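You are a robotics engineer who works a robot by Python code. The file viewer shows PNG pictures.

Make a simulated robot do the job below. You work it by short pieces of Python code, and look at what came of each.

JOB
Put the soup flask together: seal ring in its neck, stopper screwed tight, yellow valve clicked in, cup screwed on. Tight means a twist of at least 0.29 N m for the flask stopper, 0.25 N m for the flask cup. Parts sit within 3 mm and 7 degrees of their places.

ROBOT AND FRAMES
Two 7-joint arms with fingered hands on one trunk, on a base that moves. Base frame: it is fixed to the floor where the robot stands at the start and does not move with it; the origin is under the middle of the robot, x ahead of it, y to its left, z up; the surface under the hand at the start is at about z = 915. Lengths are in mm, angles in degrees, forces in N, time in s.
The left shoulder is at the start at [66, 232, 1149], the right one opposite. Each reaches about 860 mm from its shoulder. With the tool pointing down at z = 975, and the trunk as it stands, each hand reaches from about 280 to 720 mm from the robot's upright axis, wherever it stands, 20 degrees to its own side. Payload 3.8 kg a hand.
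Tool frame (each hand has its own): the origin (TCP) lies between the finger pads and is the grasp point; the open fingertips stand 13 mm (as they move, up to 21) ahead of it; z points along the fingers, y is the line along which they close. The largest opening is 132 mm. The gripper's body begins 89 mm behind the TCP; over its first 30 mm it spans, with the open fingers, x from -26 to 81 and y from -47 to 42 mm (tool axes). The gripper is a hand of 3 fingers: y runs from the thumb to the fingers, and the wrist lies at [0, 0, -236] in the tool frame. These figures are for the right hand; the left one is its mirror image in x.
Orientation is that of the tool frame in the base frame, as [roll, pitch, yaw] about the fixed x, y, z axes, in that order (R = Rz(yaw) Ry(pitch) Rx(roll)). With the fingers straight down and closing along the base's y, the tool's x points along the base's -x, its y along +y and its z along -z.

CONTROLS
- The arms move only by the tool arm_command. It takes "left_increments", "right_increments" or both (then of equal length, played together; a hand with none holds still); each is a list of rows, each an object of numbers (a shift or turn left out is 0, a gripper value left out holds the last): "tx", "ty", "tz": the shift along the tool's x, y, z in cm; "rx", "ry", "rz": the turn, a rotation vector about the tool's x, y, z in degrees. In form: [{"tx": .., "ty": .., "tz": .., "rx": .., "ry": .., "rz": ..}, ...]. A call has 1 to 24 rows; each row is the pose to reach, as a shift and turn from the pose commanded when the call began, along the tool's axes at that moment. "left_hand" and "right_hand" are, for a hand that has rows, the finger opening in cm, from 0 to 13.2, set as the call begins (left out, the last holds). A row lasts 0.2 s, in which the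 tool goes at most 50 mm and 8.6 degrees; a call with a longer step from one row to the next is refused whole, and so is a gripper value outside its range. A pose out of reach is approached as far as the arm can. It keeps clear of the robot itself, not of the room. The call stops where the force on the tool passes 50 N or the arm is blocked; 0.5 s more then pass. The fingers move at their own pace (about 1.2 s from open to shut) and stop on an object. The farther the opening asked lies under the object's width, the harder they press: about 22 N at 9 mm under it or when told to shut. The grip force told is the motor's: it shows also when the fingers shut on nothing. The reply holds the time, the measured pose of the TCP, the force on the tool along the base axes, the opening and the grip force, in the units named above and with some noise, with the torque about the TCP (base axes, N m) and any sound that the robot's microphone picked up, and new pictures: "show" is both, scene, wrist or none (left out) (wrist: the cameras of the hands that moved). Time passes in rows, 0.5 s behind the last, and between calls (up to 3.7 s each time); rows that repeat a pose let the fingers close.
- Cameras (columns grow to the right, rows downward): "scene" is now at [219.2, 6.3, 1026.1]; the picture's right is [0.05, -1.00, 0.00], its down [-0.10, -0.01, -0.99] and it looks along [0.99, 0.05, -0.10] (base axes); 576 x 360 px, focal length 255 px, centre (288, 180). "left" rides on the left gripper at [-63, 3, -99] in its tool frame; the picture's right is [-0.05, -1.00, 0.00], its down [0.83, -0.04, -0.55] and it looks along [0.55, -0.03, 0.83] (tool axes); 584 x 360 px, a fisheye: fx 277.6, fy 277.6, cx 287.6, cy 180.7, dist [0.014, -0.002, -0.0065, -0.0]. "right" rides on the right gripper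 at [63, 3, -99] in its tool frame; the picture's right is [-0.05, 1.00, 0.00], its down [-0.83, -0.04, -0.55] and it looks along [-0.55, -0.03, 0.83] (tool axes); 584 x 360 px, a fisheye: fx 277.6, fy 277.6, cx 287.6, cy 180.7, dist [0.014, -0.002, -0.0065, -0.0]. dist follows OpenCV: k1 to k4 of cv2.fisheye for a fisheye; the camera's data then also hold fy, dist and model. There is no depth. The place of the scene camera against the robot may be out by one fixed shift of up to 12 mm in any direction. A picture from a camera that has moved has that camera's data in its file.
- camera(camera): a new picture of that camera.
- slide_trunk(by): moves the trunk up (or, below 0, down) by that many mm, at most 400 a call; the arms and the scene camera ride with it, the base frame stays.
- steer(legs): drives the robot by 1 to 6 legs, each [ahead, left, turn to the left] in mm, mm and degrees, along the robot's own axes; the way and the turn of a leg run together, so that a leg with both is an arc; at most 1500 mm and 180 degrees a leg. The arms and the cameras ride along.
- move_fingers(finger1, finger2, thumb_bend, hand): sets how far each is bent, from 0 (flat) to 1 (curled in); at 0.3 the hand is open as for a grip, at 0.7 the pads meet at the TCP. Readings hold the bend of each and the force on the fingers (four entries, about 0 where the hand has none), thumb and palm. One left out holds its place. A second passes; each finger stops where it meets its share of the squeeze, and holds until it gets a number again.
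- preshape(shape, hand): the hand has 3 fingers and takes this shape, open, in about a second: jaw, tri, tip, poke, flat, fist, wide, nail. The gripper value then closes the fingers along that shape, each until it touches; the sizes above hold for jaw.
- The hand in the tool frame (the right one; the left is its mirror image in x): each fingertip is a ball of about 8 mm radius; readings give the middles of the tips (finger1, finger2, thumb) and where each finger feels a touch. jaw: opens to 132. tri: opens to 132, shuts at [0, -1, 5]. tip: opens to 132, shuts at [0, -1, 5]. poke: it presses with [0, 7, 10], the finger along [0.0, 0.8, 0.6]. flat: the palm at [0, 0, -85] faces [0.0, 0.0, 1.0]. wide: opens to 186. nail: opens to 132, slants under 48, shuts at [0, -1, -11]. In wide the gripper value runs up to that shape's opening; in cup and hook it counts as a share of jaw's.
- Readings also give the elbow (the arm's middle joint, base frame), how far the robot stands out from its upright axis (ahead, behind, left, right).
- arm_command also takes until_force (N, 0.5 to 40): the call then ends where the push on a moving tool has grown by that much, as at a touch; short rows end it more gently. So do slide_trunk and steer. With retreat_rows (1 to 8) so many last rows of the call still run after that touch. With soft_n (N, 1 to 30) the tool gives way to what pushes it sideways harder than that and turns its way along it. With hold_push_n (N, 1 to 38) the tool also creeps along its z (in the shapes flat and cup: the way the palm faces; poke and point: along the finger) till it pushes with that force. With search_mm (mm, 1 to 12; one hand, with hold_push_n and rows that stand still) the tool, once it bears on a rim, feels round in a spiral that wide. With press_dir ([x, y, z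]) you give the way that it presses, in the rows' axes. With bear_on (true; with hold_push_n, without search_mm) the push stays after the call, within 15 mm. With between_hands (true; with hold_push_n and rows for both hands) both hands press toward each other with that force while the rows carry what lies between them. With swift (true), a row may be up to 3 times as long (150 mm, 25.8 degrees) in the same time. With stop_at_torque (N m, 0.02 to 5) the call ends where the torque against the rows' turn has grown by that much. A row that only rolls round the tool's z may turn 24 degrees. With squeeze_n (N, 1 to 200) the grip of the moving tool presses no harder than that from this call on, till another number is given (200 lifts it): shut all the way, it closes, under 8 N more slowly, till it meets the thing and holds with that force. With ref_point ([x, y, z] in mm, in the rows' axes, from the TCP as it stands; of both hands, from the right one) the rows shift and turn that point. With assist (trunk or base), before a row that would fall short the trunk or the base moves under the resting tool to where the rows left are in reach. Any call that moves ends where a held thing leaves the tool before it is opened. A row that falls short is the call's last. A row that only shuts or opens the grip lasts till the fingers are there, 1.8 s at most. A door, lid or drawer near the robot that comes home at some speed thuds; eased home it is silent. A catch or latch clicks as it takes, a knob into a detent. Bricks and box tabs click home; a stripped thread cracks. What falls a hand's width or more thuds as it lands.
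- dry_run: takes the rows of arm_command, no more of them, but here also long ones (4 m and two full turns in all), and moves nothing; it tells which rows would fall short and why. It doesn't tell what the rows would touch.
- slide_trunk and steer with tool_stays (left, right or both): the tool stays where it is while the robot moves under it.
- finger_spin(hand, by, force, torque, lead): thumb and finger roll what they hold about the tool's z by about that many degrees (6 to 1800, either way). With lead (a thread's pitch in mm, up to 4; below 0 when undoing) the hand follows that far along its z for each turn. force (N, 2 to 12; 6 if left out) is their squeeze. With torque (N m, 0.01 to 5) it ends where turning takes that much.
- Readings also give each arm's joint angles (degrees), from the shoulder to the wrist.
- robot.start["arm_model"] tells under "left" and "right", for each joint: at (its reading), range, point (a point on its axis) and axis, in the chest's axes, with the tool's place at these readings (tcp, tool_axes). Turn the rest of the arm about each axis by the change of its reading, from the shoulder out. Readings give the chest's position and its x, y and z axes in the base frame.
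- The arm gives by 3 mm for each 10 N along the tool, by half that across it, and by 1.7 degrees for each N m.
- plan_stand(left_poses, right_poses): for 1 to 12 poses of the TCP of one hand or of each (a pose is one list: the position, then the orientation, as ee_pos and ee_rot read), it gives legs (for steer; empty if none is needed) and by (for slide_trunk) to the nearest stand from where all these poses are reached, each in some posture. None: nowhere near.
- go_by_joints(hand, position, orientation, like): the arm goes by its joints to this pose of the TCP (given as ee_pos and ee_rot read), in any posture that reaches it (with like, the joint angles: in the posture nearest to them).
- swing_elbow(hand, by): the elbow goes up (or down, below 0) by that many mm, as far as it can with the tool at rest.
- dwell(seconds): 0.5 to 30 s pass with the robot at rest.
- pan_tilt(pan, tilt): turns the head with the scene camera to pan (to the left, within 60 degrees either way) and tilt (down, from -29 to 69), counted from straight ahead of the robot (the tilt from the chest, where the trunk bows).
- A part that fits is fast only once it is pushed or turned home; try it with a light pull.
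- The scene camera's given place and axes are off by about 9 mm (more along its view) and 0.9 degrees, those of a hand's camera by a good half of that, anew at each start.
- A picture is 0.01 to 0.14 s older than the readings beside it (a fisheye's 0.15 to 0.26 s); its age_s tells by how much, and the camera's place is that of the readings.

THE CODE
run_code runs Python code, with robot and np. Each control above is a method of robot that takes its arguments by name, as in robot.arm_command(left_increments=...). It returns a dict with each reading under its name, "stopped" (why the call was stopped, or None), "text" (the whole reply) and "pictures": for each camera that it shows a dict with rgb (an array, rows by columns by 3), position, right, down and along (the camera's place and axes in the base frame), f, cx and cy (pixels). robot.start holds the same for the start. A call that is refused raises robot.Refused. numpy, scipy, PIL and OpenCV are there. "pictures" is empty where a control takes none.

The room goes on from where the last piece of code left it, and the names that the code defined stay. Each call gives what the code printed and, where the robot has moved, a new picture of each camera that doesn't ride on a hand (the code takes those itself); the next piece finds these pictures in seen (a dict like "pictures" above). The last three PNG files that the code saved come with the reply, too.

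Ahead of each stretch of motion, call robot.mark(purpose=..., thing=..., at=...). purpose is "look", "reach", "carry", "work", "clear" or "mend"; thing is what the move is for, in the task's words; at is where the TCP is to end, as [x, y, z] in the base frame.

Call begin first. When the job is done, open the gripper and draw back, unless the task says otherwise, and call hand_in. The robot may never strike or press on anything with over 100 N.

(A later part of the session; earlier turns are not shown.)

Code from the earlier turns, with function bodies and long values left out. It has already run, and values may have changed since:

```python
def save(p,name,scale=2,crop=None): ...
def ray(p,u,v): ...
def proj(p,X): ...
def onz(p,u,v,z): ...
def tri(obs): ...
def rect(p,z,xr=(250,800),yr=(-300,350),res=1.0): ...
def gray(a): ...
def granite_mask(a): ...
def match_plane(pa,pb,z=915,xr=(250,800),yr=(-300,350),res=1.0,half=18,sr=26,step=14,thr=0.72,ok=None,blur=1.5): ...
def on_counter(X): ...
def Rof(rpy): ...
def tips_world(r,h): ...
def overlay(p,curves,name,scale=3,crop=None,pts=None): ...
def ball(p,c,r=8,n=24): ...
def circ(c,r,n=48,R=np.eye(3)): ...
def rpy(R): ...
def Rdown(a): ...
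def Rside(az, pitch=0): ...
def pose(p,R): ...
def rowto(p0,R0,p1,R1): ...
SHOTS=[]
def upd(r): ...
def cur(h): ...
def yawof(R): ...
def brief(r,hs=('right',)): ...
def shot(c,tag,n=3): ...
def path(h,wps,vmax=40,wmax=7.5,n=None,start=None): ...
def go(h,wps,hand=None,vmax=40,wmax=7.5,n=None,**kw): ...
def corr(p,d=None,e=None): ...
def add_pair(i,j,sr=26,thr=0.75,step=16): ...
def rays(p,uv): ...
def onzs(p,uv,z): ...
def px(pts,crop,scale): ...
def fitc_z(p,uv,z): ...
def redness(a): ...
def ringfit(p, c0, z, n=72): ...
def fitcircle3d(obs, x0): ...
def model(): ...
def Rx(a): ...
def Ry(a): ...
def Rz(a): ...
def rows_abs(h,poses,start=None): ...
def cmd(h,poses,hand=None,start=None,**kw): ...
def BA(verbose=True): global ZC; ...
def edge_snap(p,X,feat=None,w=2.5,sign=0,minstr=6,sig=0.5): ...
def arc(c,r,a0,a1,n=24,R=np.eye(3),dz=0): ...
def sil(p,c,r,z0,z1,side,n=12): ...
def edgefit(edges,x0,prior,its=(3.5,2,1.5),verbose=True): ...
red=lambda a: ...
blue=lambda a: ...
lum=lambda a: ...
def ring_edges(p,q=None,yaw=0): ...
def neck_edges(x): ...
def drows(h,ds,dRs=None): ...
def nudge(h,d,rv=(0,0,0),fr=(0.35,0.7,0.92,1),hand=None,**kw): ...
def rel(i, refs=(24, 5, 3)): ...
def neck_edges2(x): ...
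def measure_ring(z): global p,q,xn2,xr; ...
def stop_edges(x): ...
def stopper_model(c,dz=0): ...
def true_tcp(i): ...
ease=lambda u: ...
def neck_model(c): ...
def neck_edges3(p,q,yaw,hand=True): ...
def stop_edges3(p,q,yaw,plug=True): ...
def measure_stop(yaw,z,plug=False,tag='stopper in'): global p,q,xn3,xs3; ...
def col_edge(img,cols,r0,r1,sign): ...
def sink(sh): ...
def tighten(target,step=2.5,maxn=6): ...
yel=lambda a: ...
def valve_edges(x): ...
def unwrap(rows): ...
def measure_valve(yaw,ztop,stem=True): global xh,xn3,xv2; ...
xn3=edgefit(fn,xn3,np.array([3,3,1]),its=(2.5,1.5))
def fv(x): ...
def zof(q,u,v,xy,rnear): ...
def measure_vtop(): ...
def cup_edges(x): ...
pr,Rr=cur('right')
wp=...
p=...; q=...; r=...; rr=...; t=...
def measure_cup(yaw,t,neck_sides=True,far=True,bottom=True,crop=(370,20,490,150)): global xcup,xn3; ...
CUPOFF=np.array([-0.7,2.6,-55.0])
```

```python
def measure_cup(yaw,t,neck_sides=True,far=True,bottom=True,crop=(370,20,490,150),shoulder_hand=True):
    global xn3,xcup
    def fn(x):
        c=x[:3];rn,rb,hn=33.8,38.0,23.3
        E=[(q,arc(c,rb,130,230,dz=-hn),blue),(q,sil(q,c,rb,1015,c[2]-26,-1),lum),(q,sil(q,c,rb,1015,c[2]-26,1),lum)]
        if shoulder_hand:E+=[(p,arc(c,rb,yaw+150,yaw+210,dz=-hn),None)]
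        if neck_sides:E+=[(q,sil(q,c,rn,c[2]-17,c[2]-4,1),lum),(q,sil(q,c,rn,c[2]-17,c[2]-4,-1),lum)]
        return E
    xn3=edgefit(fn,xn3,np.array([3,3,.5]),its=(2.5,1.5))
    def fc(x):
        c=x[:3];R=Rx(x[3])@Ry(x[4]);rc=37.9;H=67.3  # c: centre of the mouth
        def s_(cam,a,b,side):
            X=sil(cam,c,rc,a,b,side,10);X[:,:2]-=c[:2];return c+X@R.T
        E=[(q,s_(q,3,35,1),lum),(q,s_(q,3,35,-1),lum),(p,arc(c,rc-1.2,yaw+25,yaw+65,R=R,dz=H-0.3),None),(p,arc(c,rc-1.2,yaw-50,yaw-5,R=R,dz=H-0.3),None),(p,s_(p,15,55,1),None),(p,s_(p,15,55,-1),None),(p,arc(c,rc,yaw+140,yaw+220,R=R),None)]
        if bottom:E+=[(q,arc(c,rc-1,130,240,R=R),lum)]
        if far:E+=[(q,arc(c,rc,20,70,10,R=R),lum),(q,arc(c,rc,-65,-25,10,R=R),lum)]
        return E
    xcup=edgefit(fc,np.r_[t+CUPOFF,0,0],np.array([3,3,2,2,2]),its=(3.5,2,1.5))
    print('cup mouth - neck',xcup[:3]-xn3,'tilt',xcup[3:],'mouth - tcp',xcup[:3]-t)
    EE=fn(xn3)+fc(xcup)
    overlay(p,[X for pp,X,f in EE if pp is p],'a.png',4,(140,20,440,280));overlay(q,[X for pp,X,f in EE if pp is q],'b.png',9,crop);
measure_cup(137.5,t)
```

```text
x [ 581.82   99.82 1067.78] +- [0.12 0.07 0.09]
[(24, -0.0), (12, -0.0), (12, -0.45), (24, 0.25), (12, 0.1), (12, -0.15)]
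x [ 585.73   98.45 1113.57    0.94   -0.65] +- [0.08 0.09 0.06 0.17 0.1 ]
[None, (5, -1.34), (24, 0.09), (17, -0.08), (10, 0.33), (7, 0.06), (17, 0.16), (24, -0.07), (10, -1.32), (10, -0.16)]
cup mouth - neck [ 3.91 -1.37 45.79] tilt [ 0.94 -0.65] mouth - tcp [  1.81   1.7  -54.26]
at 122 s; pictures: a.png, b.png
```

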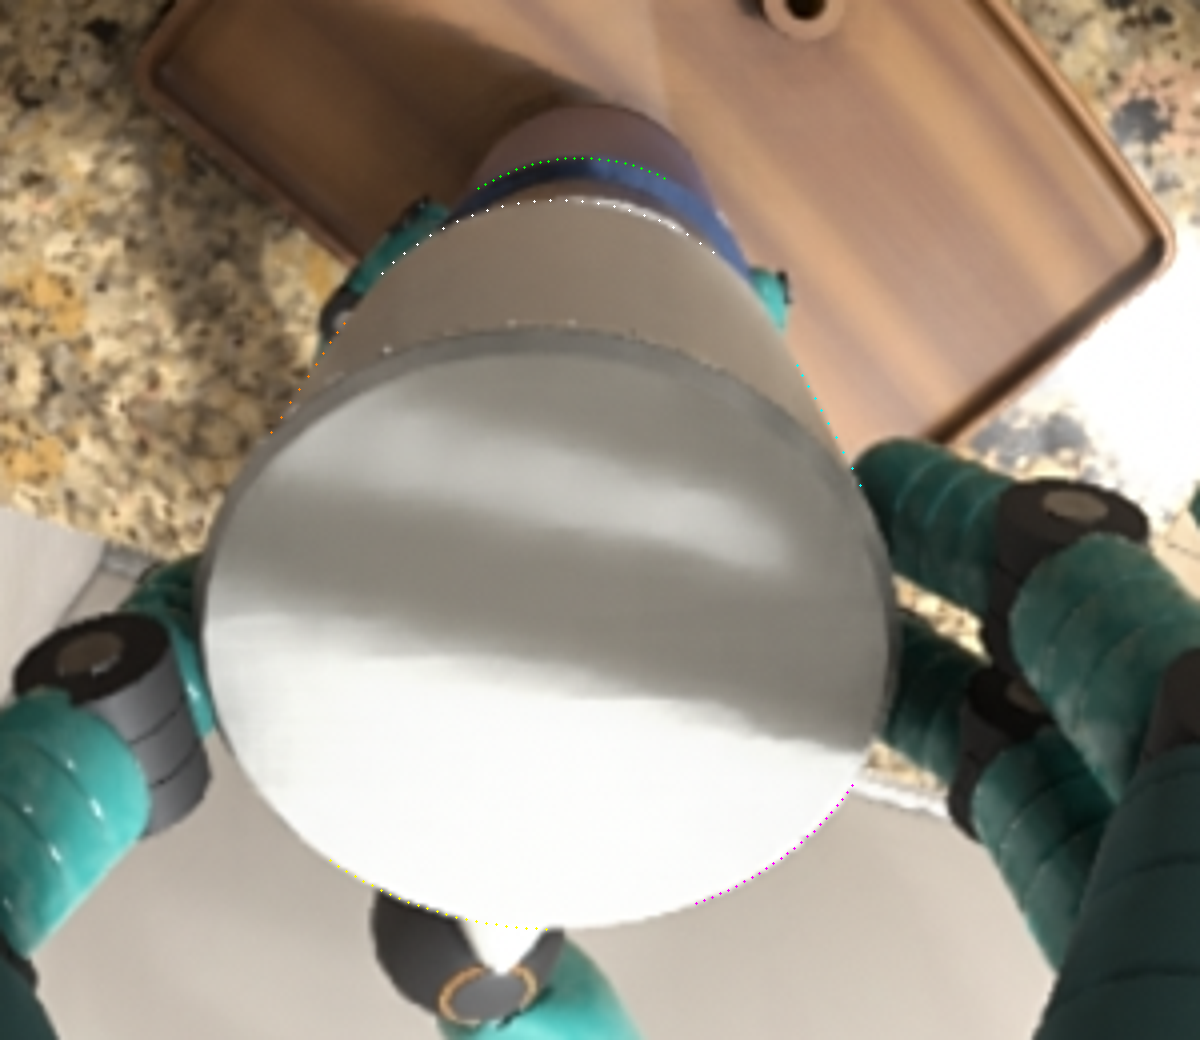

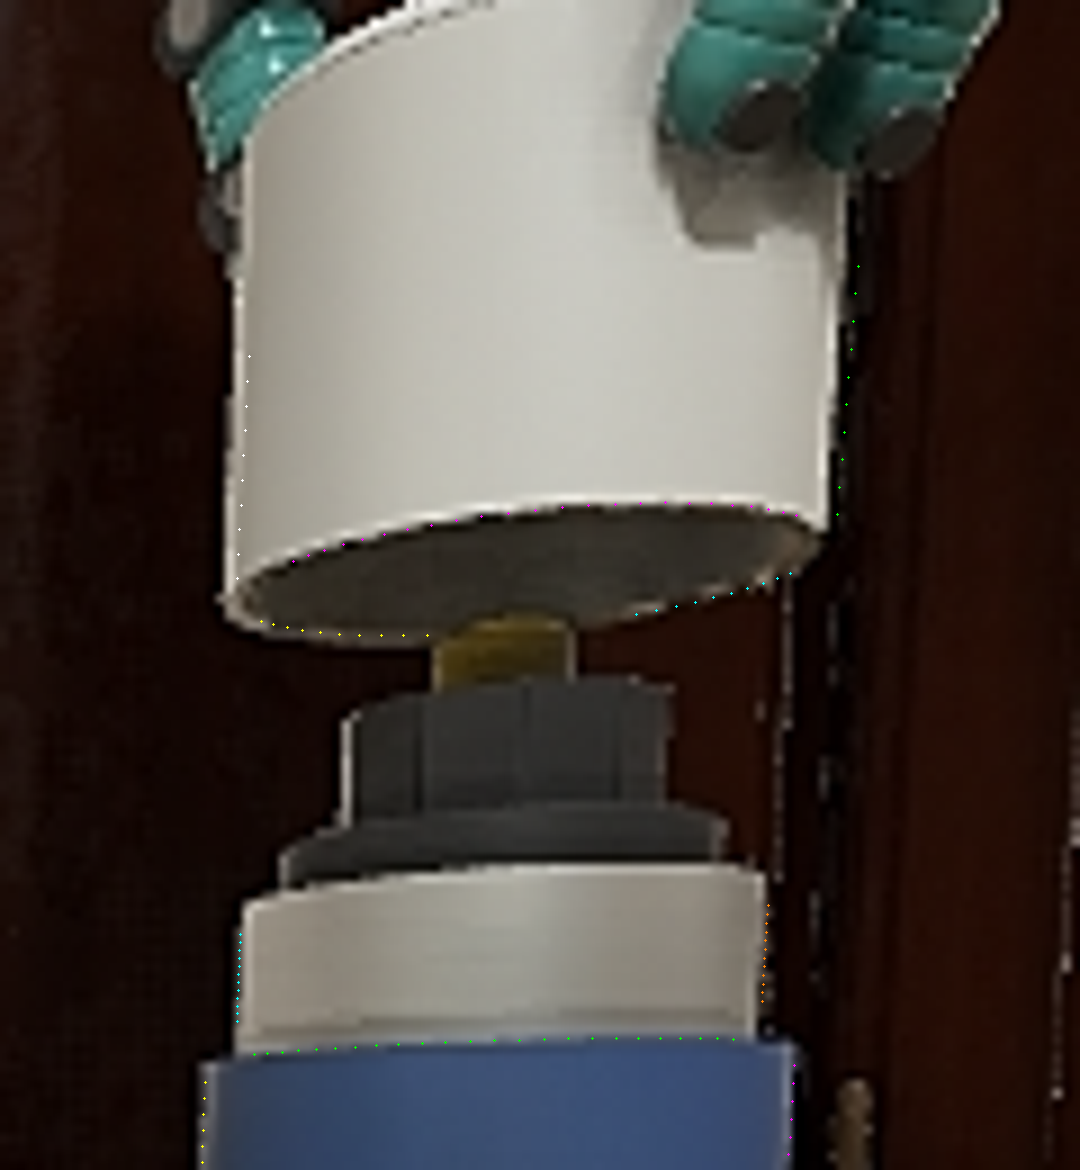

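```python
nudge('right',(-2.0,0.1,-39.5),fr=(0.1,0.3,0.55,0.78,0.93,1),until_force=5)
shot('right','cup over2');shot('scene','cup over2')
p=rel(len(SHOTS)-2,(44,24,5));q=rel(len(SHOTS)-1,(45,25,5));t,R=true_tcp(len(SHOTS)-2);print(t)
CUPOFF=np.array([0,2.9,-55.0]);measure_cup(137.5,t,far=False,crop=(370,35,490,150))
```

```text
t 123.9 stopped: None
  right pos [582.2, 97.7, 1129.3] rot [-179.8, 0.3, -42.5] yaw 137.5 F [-0.5, 0.7, -1.3] M [0.02, 0.02, 0.0] open 67.1 grip 22.4
    tips [[12.0, 39.9, 4.5], [-12.2, 38.6, 5.4], [0.6, -45.1, 4.0]] ff [10.5, 11.0, 0.0, 0.0, 21.2, 0.0] q [124.9, 51.9, -73.4, 65.9, 105.5, -107.6, -157.8]
    left_touch : [[-12.9, 35.0, 5.2], [11.8, 35.3, 5.0], [0.2, -39.7, 4.1]]
    right_touch : [[9.0, 35.3, 4.5], [-10.0, 34.3, 4.8], [-1.0, -38.6, 3.9]]
    right joints allow a turn about the tool's z of : [340.0, -10.0]
right n 188 e [ 0.5  -0.02  1.05  0.05  0.   -0.09]
scene n 258 e [-0.57  0.21 -0.03  0.03 -0.01 -0.05]
[ 582.76   97.85 1130.39]
x [ 582.09   99.79 1067.83] +- [0.09 0.07 0.09]
[(24, 0.0), (12, 0.14), (12, -0.4), (24, 0.12), (12, -0.2), (12, -0.51)]
x [ 583.52  100.27 1074.77    0.52   -1.96] +- [0.1  0.08 0.07 0.17 0.12]
[(10, -0.2), (10, 0.25), (24, -0.1), (21, 0.13), (10, -0.14), (5, 0.93), (24, -0.09), (24, 0.18)]
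cup mouth - neck [1.43 0.47 6.94] tilt [ 0.52 -1.96] mouth - tcp [  0.76   2.42 -55.62]
at 124 s; pictures: scene, a.png, b.png
```

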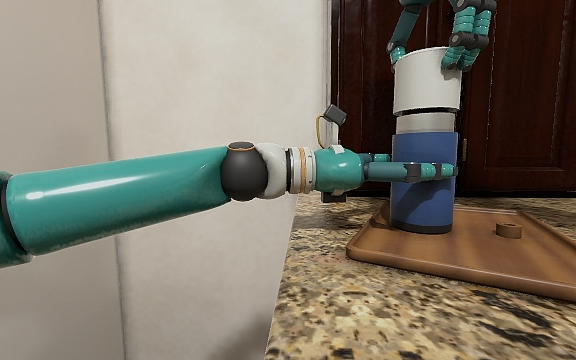

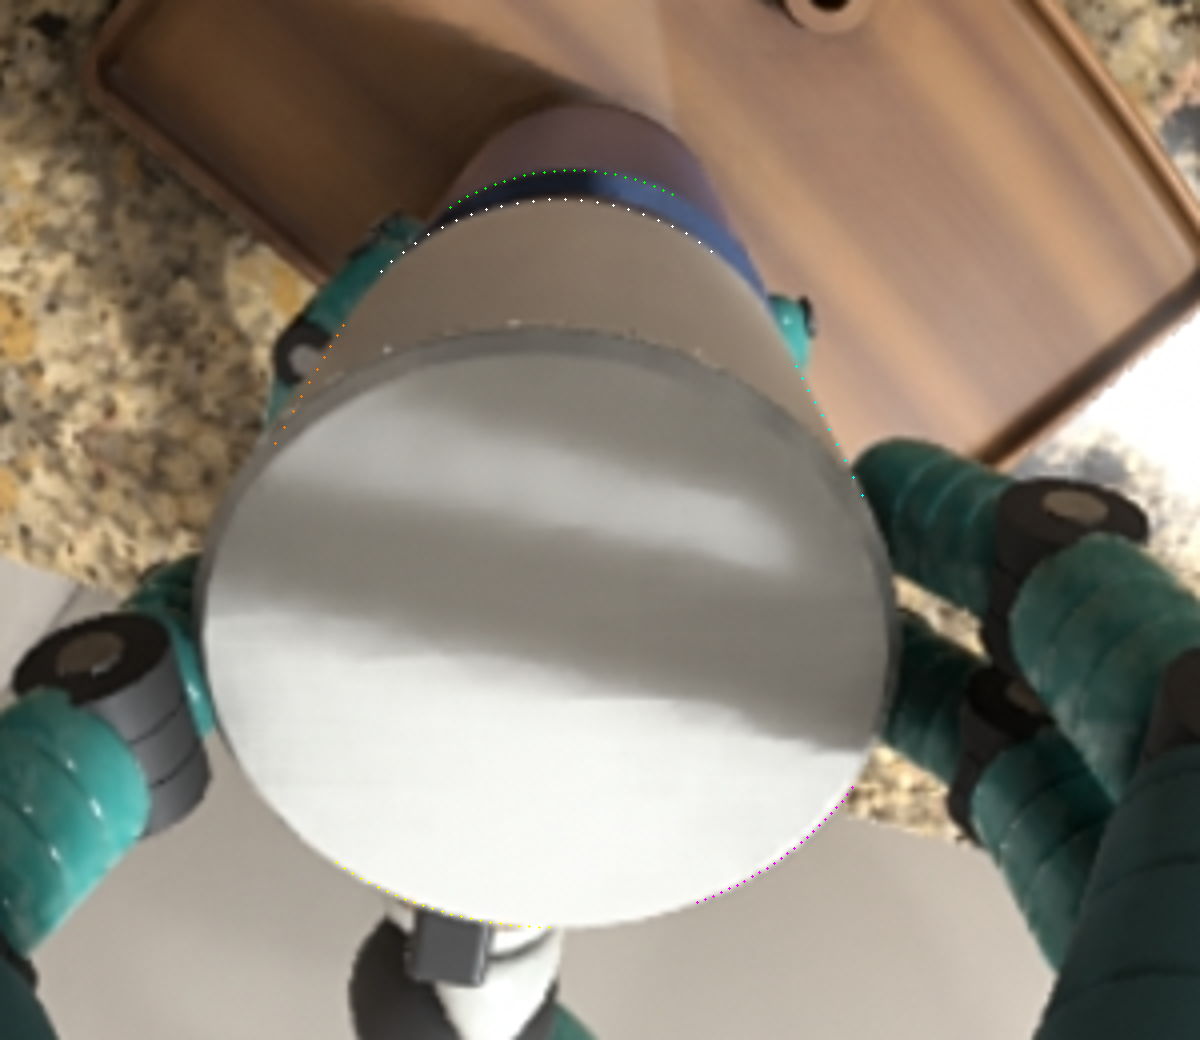

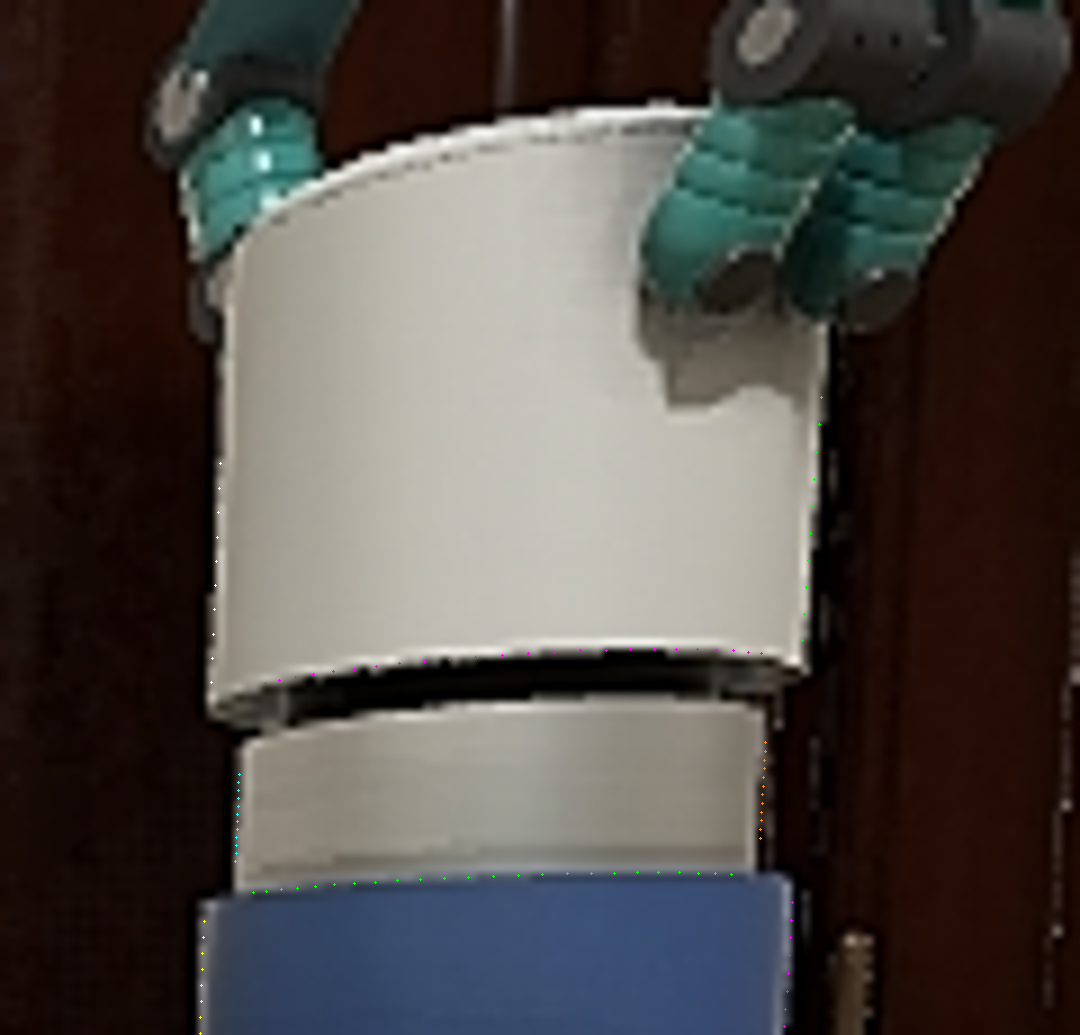

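```python
zs=[1.5,3.5,5.5,7.5,9.5,12,15,18,21,23,24.5,26,27,28,29,30,31,32,33]
fs_=[min(1,(k+1)/2) for k in range(len(zs))]
rows=drows('right',[(-0.8*f,-0.4*f,-z) for f,z in zip(fs_,zs)],[Ry(0.7*f) for f in fs_])
r=upd(robot.arm_command(right_increments=rows,until_force=4));brief(r,('left','right'))
shot('right','cup on');shot('scene','cup on')
p=rel(len(SHOTS)-2,(44,24,5));q=rel(len(SHOTS)-1,(45,25,5));t,R=true_tcp(len(SHOTS)-2);print(t)
save(p,'a.png',4,(140,20,440,280));save(q,'b.png',9,(370,45,490,160))
def cup_gap(sh):
    a=sh['rgb'].astype(float);qq=corr(sh);B=a[...,2]-a[...,0];L=a.mean(2)
    sv=col_edge(B,(420,432),126,140,1);tv=col_edge(L,(414,420),40,100,1)
    print('shoulder z',round(zof(qq,426,sv,(582,99.6),38),1),'cup top z',round(zof(qq,416.5,tv,(582,99.6),35.3),1))
cup_gap(SHOTS[-3]);cup_gap(SHOTS[-1])
```

```text
t 127.4 stopped: stopped in row 15 (right hand): the force on the tool changed by as much as was asked; the commanded pose now lies on the row's line, as far along as the tool got
  left pos [582.4, 101.1, 1001.9] rot [18.9, 89.8, -36.7] yaw -55.6 F [-0.2, 0.3, 3.4] M [-0.01, -0.03, -0.01] open 67.4 grip 22.0
    tips [[-11.6, 40.4, 4.1], [12.5, 40.4, 5.1], [-0.4, -46.2, 3.4]] ff [10.8, 11.0, 0.0, 0.1, 22.0, 0.0] q [73.0, 28.9, -46.5, 80.0, 130.2, -27.8, 18.0]
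  right pos [581.8, 98.5, 1104.9] rot [179.9, 0.4, -42.4] yaw 137.6 F [-0.4, 1.0, 0.5] M [-0.01, -0.04, 0.01] open 67.1 grip 22.4
    tips [[12.0, 39.9, 4.5], [-12.2, 38.6, 5.4], [0.6, -45.1, 4.0]] ff [10.5, 11.3, 0.1, 0.0, 21.8, 0.1] q [122.1, 52.6, -73.0, 69.2, 104.9, -105.6, -156.3]
    left_touch : [[-12.5, 35.9, 5.1], [12.1, 34.8, 5.1], [0.0, -40.9, 3.6]]
    right_touch : [[9.3, 34.7, 5.6], [-9.6, 34.7, 4.7], [-0.1, -38.9, 4.1]]
    right joints allow a turn about the tool's z of : [340.0, -10.0]
    stopped in row 15 (right hand) : the force on the tool changed by as much as was asked; the commanded pose now lies on the row's line, as far along as the tool got
right n 189 e [ 0.43 -1.13 -1.26  0.01  0.04 -0.03]
scene n 254 e [-0.43  0.07 -0.08  0.03 -0.01 -0.03]
[ 582.17   97.41 1103.68]
shoulder z 1044.6 cup top z 1140.9
shoulder z 1044.8 cup top z 1116.2
at 127 s; pictures: scene, a.png, b.png
```

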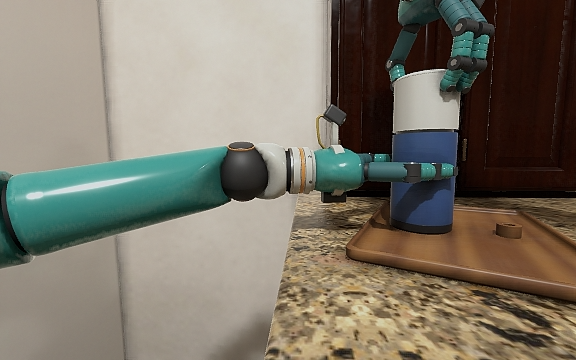

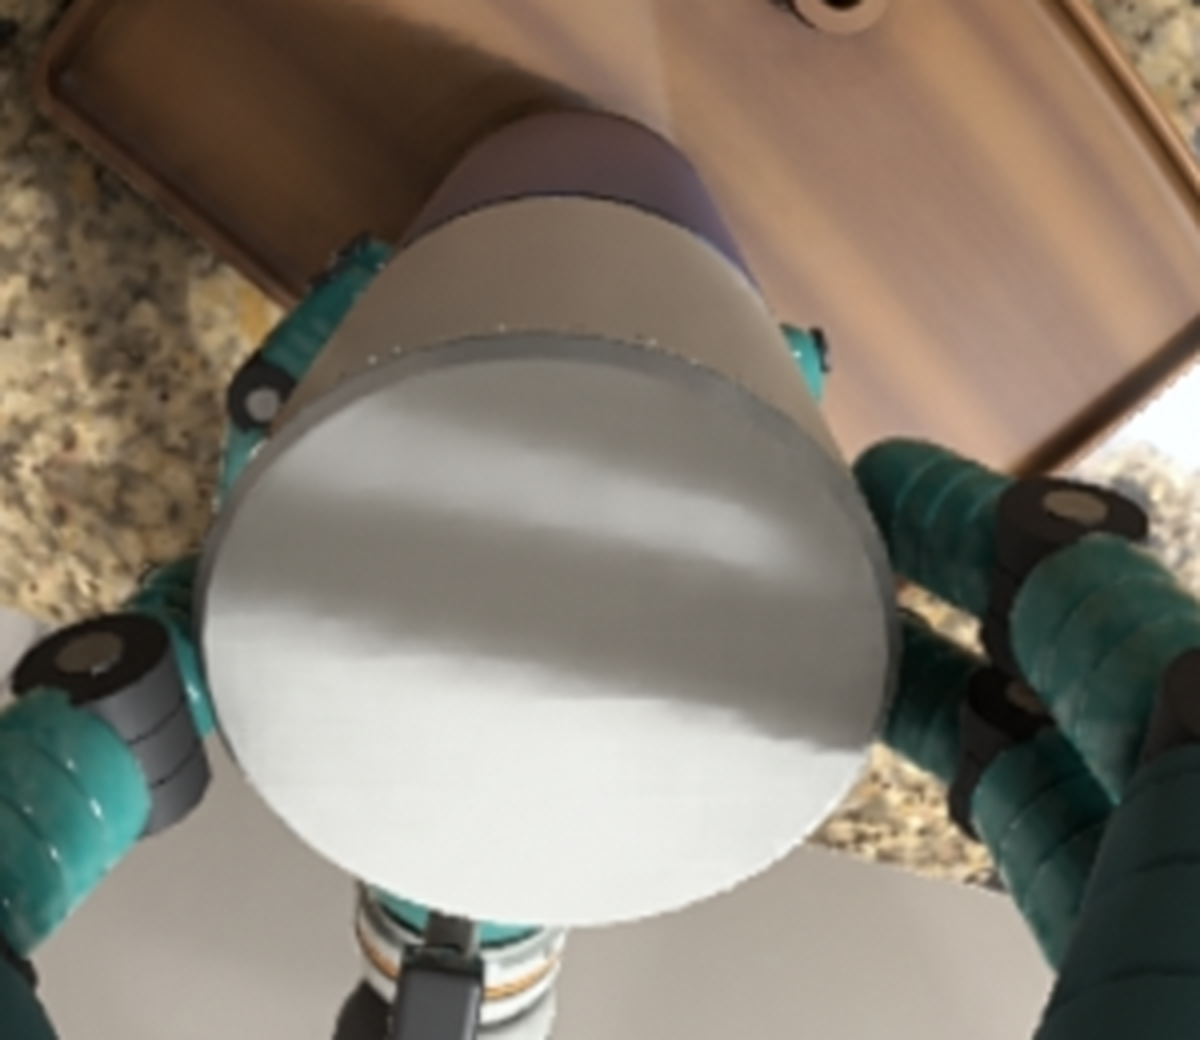

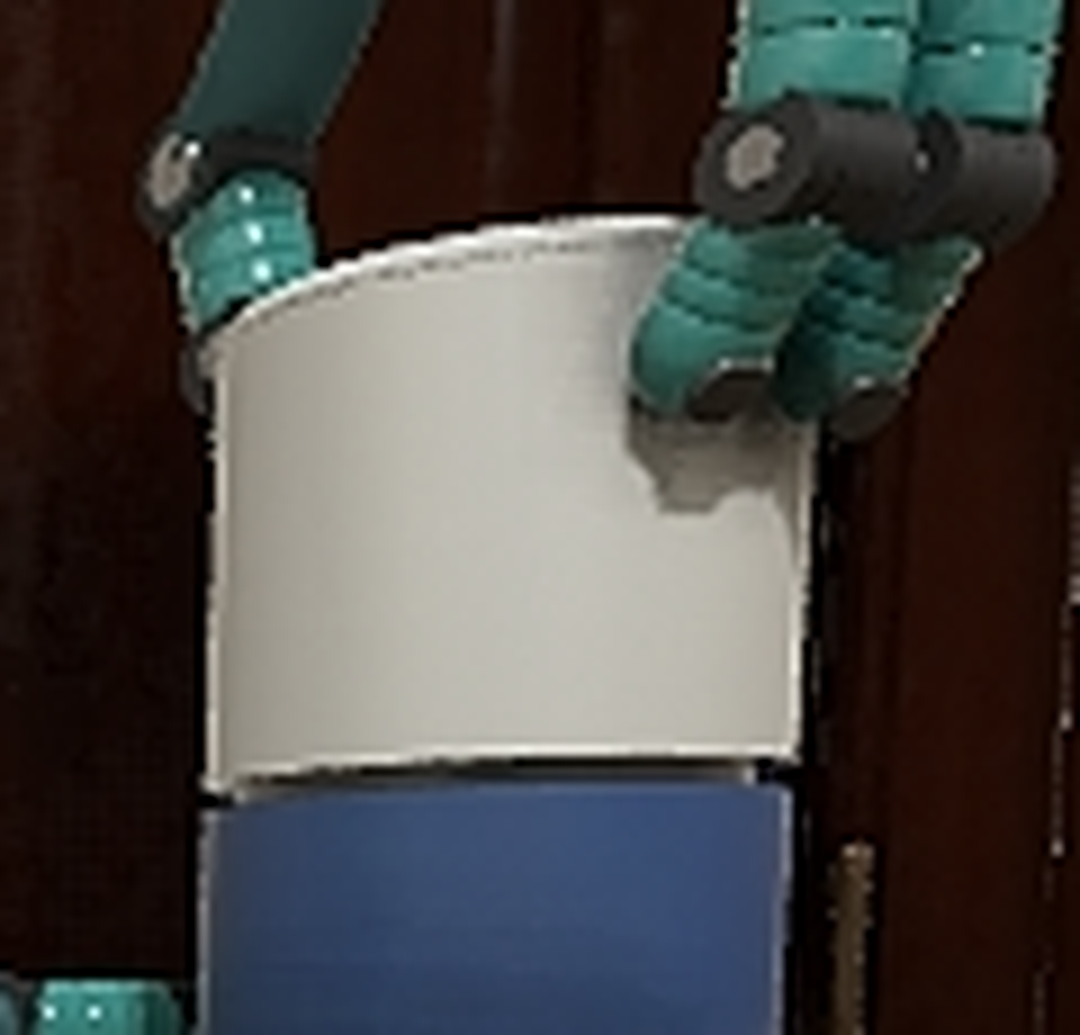

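```python
robot.mark(purpose='work',thing='flask cup',at=[582,98.5,1101])
ang=np.cumsum([4,8]+[12]*17+[8,4])
try:
    r=upd(robot.arm_command(right_increments=[dict(rz=float(a)) for a in ang],hold_push_n=6,stop_at_torque=0.2,ref_point=[0,-1.6,0]))
except robot.Refused as e:
    print('refused',e);ang=np.cumsum([4]+[8.4]*22+[4])
    r=upd(robot.arm_command(right_increments=[dict(rz=float(a)) for a in ang],hold_push_n=6,stop_at_torque=0.2,ref_point=[0,-1.6,0]))
print(ang[-1]);brief(r,('left','right'))
shot('scene','cup turn1');q=rel(len(SHOTS)-1,(45,25,5));save(q,'b.png',9,(370,45,490,160));cup_gap(SHOTS[-1])
```

```text
228
t 131.9 stopped: None
  left pos [582.3, 101.0, 1002.1] rot [26.0, 89.9, -29.6] yaw -55.6 F [0.3, 0.0, -0.7] M [-0.01, 0.04, -0.05] open 67.3 grip 22.1
    tips [[-11.6, 40.4, 4.1], [12.5, 40.4, 5.1], [-0.4, -46.2, 3.4]] ff [11.0, 11.2, 0.0, 0.1, 22.1, 0.0] q [73.1, 28.9, -46.5, 79.9, 130.3, -28.0, 18.1]
  right pos [584.8, 98.6, 1103.6] rot [-179.5, -0.1, 89.8] yaw -90.2 F [1.0, -0.2, 4.3] M [-0.01, -0.22, 0.06] open 67.0 grip 22.1
    tips [[12.0, 39.9, 4.5], [-12.2, 38.6, 5.4], [0.6, -45.1, 4.0]] ff [10.7, 12.0, 0.0, 0.0, 22.2, 0.1] q [124.4, 52.9, -78.2, 68.5, 107.7, -103.0, 70.2]
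    left_touch : [[-12.0, 34.8, 5.0], [11.8, 34.9, 5.7], [-0.3, -39.5, 4.1]]
    right_touch : [[9.1, 35.3, 4.6], [-9.6, 33.9, 5.5], [-0.9, -39.2, 4.2]]
    right joints allow a turn about the tool's z of : [100.0, -240.0]
scene n 267 e [-0.4  -0.01 -0.14  0.03 -0.01 -0.  ]
shoulder z 1045.0 cup top z 1113.6
at 132 s; pictures: scene, b.png
```

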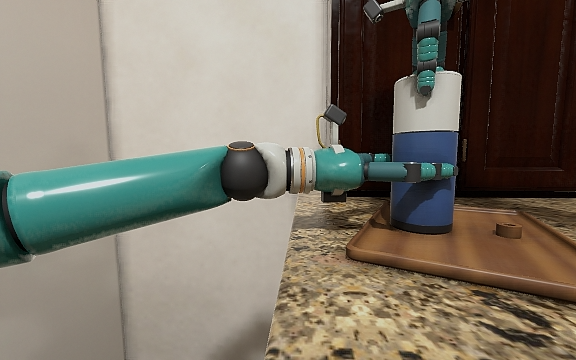

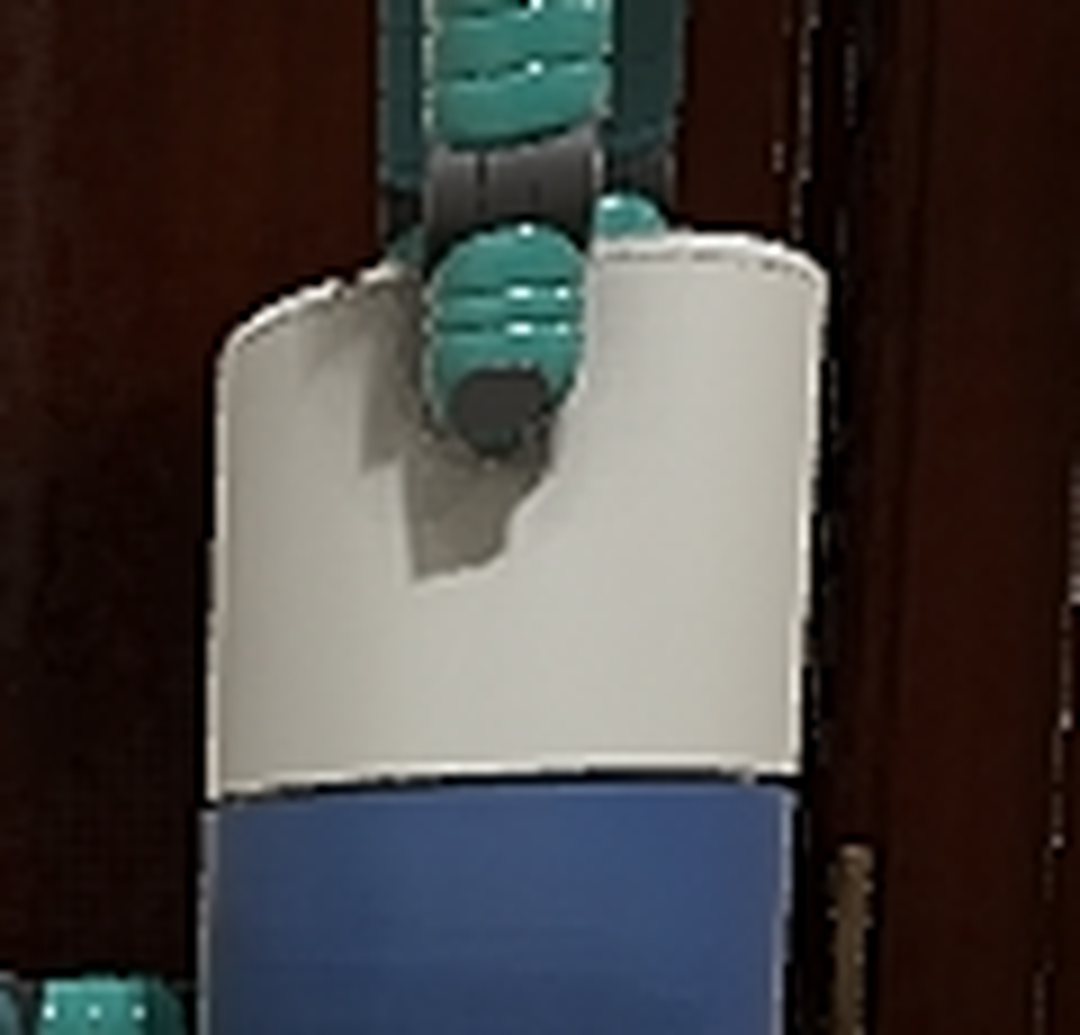

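```python
ang=np.cumsum([3]+[5]*18+[3])
r=upd(robot.arm_command(right_increments=[dict(rz=float(a)) for a in ang],hold_push_n=4,stop_at_torque=0.22,ref_point=[0,-1.6,0]));brief(r,('left','right'))
shot('scene','cup turn2');q=rel(len(SHOTS)-1,(45,25,5));save(q,'b.png',9,(370,45,490,160));cup_gap(SHOTS[-1])
```

```text
t 136.4 stopped: None
  left pos [583.9, 101.5, 1000.8] rot [27.3, 90.0, -28.2] yaw -55.5 F [1.4, -0.7, -0.2] M [-0.01, 0.04, -0.06] open 67.4 grip 22.7
    tips [[-11.6, 40.4, 4.1], [12.5, 40.4, 5.1], [-0.4, -46.2, 3.4]] ff [11.2, 11.1, 0.1, 0.1, 21.5, 0.1] q [73.2, 28.9, -46.5, 79.9, 130.2, -27.9, 18.1]
  right pos [582.2, 96.5, 1101.9] rot [179.8, 0.7, -6.6] yaw 173.4 F [-2.0, 1.1, 2.8] M [-0.03, -0.02, 0.04] open 67.0 grip 22.4
    tips [[12.0, 39.9, 4.5], [-12.2, 38.6, 5.4], [0.6, -45.1, 4.0]] ff [10.6, 11.9, 0.0, 0.0, 22.6, 0.0] q [126.4, 53.6, -82.1, 69.1, 110.4, -101.2, 166.1]
    left_touch : [[-12.0, 35.6, 5.4], [11.7, 35.3, 4.8], [0.6, -40.4, 4.8]]
    right_touch : [[8.8, 35.3, 5.2], [-10.7, 34.1, 5.2], [-0.1, -38.6, 4.0]]
    right joints allow a turn about the tool's z of : [10.0, -340.0]
scene n 257 e [-0.25  0.15 -0.16  0.02 -0.01 -0.02]
shoulder z 1044.7 cup top z 1113.6
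at 136 s; pictures: scene, b.png
```

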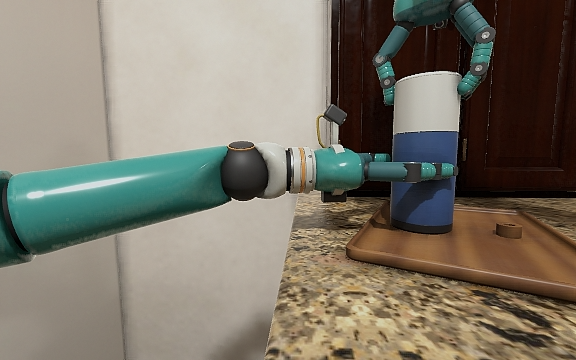

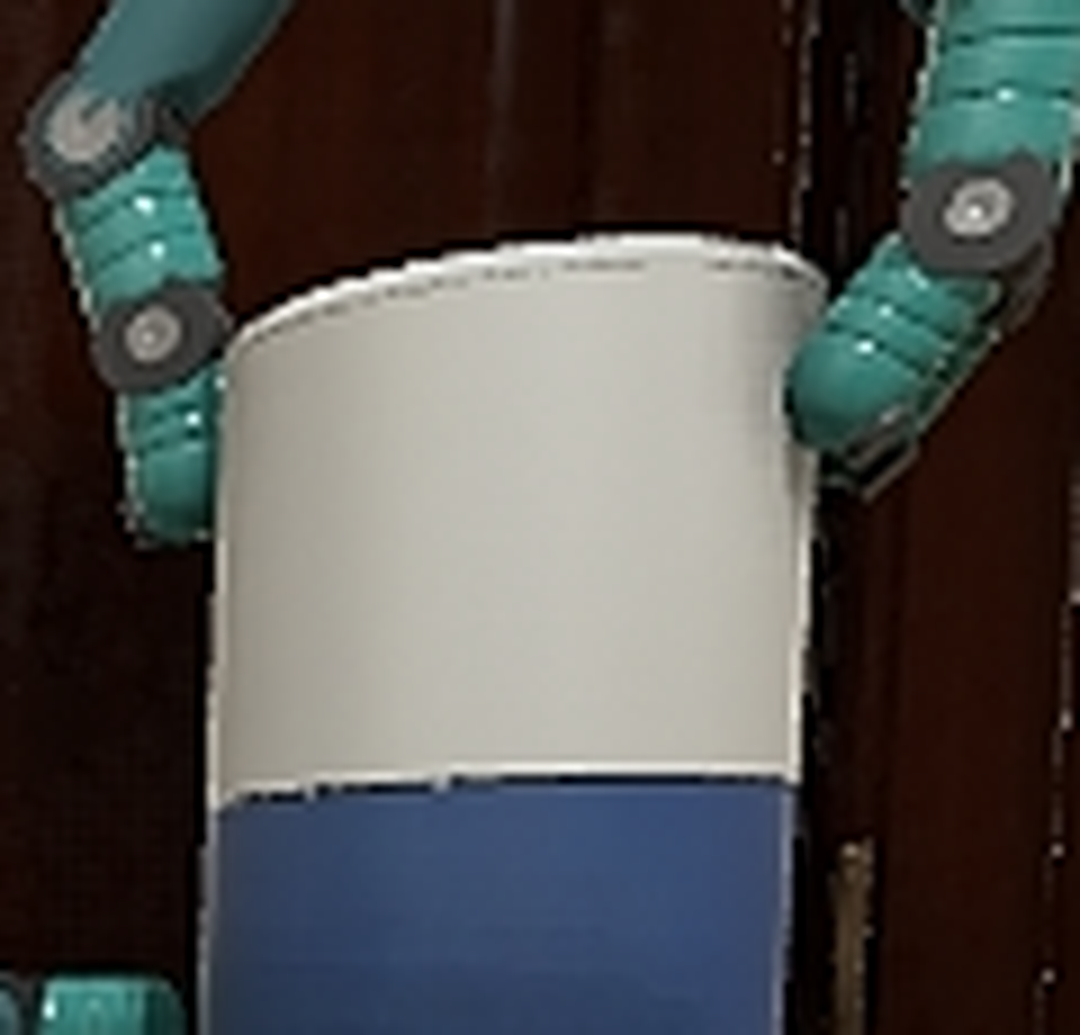

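```python
p0,R0=cur('right');y0=yawof(R0);back=np.r_[0,np.cumsum([8,16]+[22]*10+[14,8])]
Rs=[Rdown(y0+b) for b in back]
rows=unwrap([rowto(p0,R0,p0+np.array([0,0,1.5]),R) for R in Rs])
for r_ in rows: r_['tx']=r_['ty']=0.0
r=upd(robot.arm_command(right_increments=rows,right_hand=8.8,ref_point=[0,-1.6,0]));brief(r)
shot('right','cup regrip');p=rel(len(SHOTS)-1,(44,24,5));t,R=true_tcp(len(SHOTS)-1);print(t,'axis in tool',R.T@(np.array([582.3,99.6,1112])-t))
save(p,'a.png',4,(140,20,440,280))
```

```text
t 139.8 stopped: None
  right pos [581.5, 98.1, 1100.9] rot [179.9, 0.2, -100.1] yaw 79.9 F [0.2, 1.0, 0.0] M [0.04, 0.02, 0.02] open 83.9 grip 0.0
    tips [[11.9, 52.2, 4.6], [-11.7, 51.0, 4.8], [-0.9, -53.8, 3.7]] ff [0.0, 0.1, 0.1, 0.0, 0.0, 0.0] q [120.1, 52.3, -70.2, 69.9, 102.6, -106.3, -98.0]
    left_touch : [[-12.1, 34.9, 5.2], [11.3, 35.2, 5.1], [0.9, -39.3, 4.5]]
    right joints allow a turn about the tool's z of : [280.0, -70.0]
right n 113 e [-1.47  0.01  0.6  -0.04 -0.03 -0.9 ]
[ 581.02   97.8  1101.47] axis in tool [ -2.04  -0.91 -10.53]
at 140 s; pictures: scene, a.png
```

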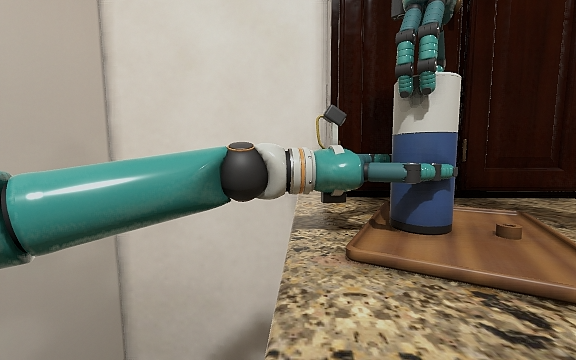

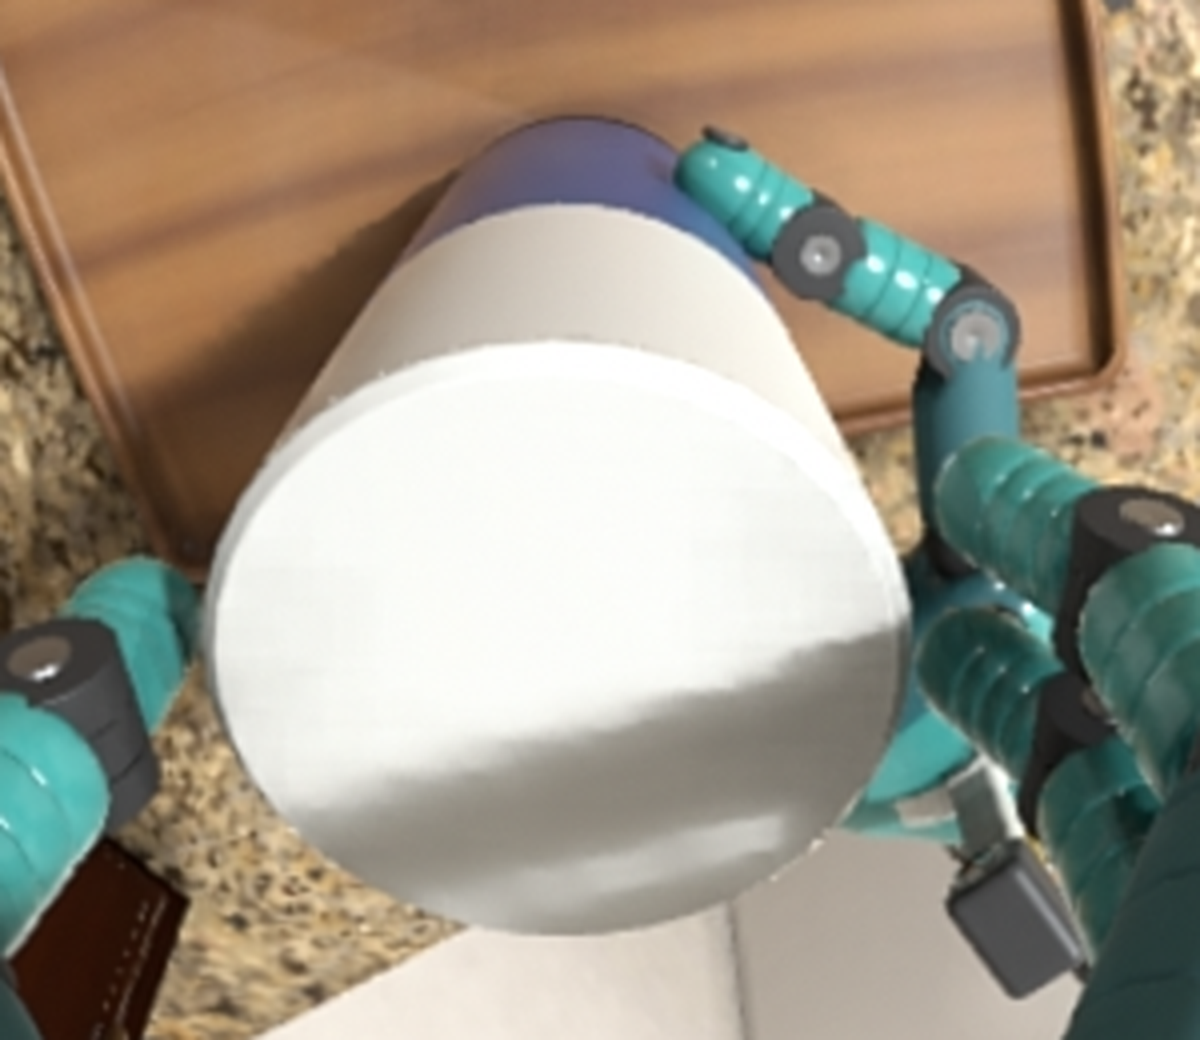

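```python
r=upd(robot.arm_command(right_increments=[dict(tx=-0.07,ty=0.05)]*5,right_hand=0));brief(r,('left','right'))
if r['right_finger_force']>15 and all(tc is not None for tc in r['right_touch']):
    ang=np.cumsum([3]+[5]*23)
    r=upd(robot.arm_command(right_increments=[dict(rz=float(a)) for a in ang],hold_push_n=4,stop_at_torque=0.22,ref_point=[0,-1.0,0]));brief(r,('left','right'))
    shot('scene','cup turn3');q=rel(len(SHOTS)-1,(45,25,5));save(q,'b.png',9,(370,45,490,160));cup_gap(SHOTS[-1])
```

```text
t 142.1 stopped: None
  left pos [585.0, 101.8, 1000.6] rot [31.7, 89.9, -23.7] yaw -55.4 F [1.0, -0.8, 0.9] M [0.01, 0.02, 0.01] open 67.4 grip 22.0
    tips [[-11.6, 40.4, 4.1], [12.5, 40.4, 5.1], [-0.4, -46.2, 3.4]] ff [11.5, 11.3, 0.0, 0.1, 21.7, 0.1] q [73.0, 28.9, -46.5, 79.9, 130.2, -27.9, 18.0]
  right pos [581.2, 100.8, 1100.2] rot [-179.9, 0.2, -100.3] yaw 79.7 F [-1.0, 0.9, -0.1] M [0.02, -0.03, -0.04] open 67.4 grip 22.1
    tips [[12.2, 40.1, 5.4], [-12.0, 39.8, 5.2], [-0.1, -45.0, 4.1]] ff [10.8, 10.6, 0.0, 0.0, 20.7, 0.1] q [120.1, 52.2, -70.2, 69.9, 102.6, -106.3, -97.7]
    left_mean force : [0.71, 0.72, 0.94]
    left_touch : [[-12.3, 35.2, 4.3], [11.6, 34.9, 5.8], [-0.5, -39.8, 3.9]]
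    right_mean force : [-0.74, 0.09, 0.17]
    right_touch : [[11.1, 34.6, 5.3], [-9.2, 35.4, 5.3], [-0.7, -38.2, 3.9]]
    right joints allow a turn about the tool's z of : [280.0, -70.0]
t 147.7 stopped: stopped in row 24 (right hand): the torque grew by the amount asked; the commanded pose is now the measured one
  left pos [583.7, 102.5, 1000.3] rot [77.7, 89.9, 21.7] yaw -56.0 F [-0.6, 0.2, -0.1] M [0.03, 0.04, -0.05] open 67.7 grip 22.5
    tips [[-11.6, 40.4, 4.1], [12.5, 40.4, 5.1], [-0.4, -46.2, 3.4]] ff [12.1, 10.8, 0.0, 0.0, 23.1, 0.1] q [73.0, 28.8, -46.4, 79.6, 130.4, -28.7, 17.8]
  right pos [582.8, 100.0, 1099.2] rot [-180.0, 0.1, 143.3] yaw -36.7 F [-0.5, 0.0, -1.0] M [-0.02, 0.02, 0.07] open 67.3 grip 22.1
    tips [[12.2, 40.1, 5.4], [-12.0, 39.8, 5.2], [-0.1, -45.0, 4.1]] ff [11.4, 11.0, 0.0, 0.0, 21.8, 0.0] q [120.8, 52.3, -71.7, 69.7, 103.3, -105.5, 18.4]
    left_touch : [[-11.9, 33.4, 5.3], [12.0, 34.0, 4.8], [-0.5, -39.5, 4.2]]
    right_touch : [[9.7, 35.0, 5.2], [-9.9, 35.4, 5.2], [0.0, -39.5, 3.9]]
    right joints allow a turn about the tool's z of : [160.0, -190.0]
    stopped in row 24 (right hand) : the torque grew by the amount asked; the commanded pose is now the measured one
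scene n 314 e [-0.28 -0.02 -0.22  0.01 -0.02 -0.  ]
shoulder z 1044.3 cup top z 1113.0
at 148 s; pictures: scene, b.png
```

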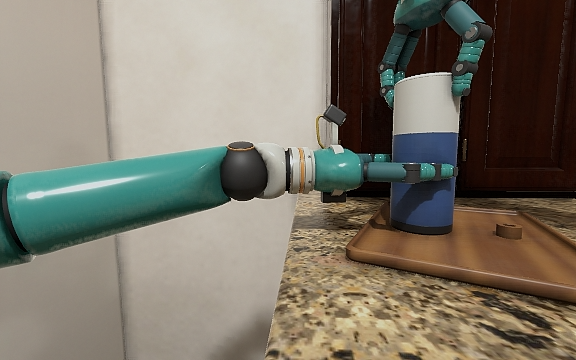

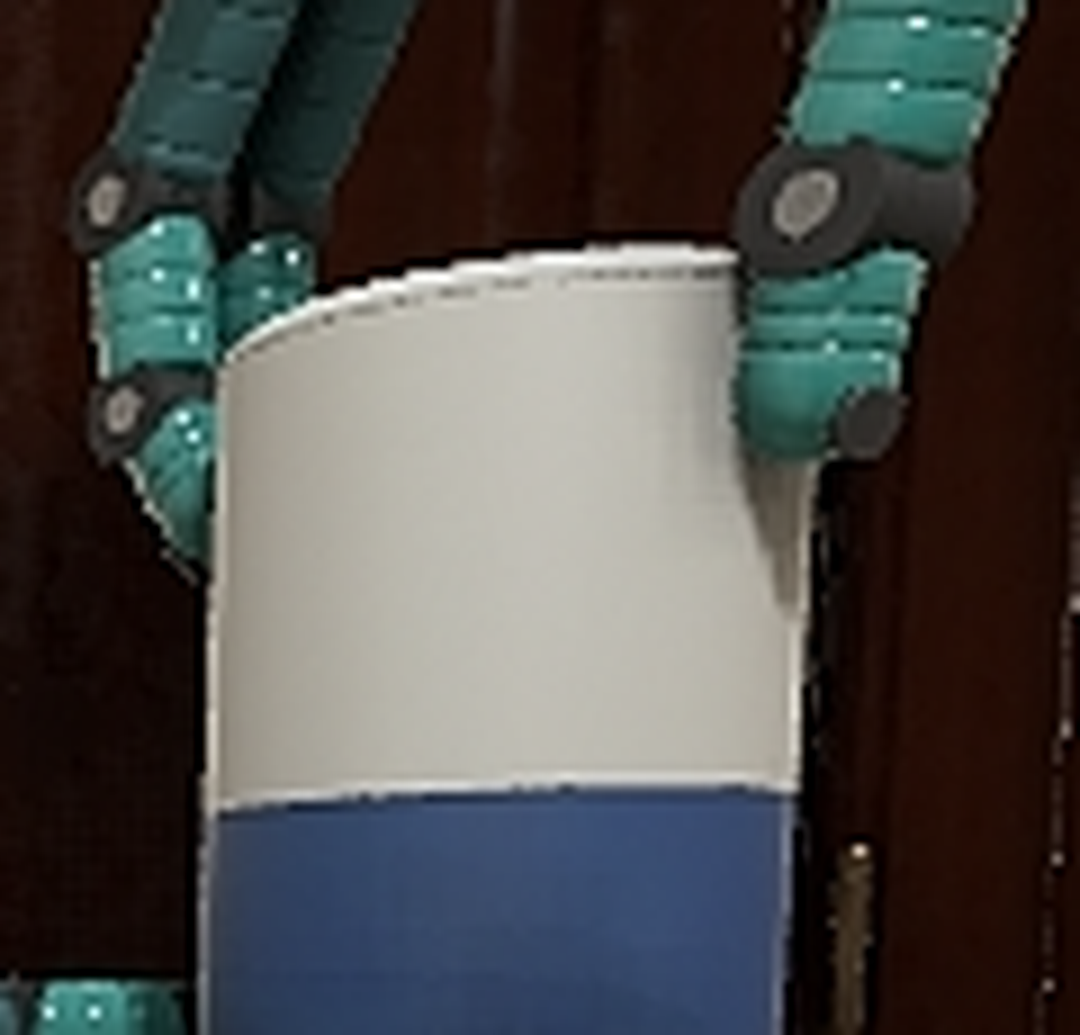

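```python
r=tighten(0.32,2.5,6)
print([l for l in r['text'].split('\n') if 'heard' in l])
shot('scene','cup tight');q=rel(len(SHOTS)-1,(45,25,5));save(q,'b.png',9,(370,45,490,160));cup_gap(SHOTS[-1])
```

```text
yaw -38.7 M [0.01, 0.03, 0.3] F [-0.5, -0.8, -0.6] left M [-0.03, 0.08, -0.27] left yaw -56.3 None []
yaw -41.3 M [-0.07, 0.11, 0.29] F [-1.2, -1.9, 0.7] left M [0.0, 0.06, -0.3] left yaw -56.4 None []
yaw -43.8 M [-0.03, 0.03, 0.39] F [-0.2, -0.5, -0.3] left M [0.05, 0.03, -0.34] left yaw -56.4 None []
[]
scene n 319 e [-0.36  0.09 -0.16  0.   -0.01 -0.03]
shoulder z 1044.3 cup top z 1113.0
at 150 s; pictures: scene, b.png
```

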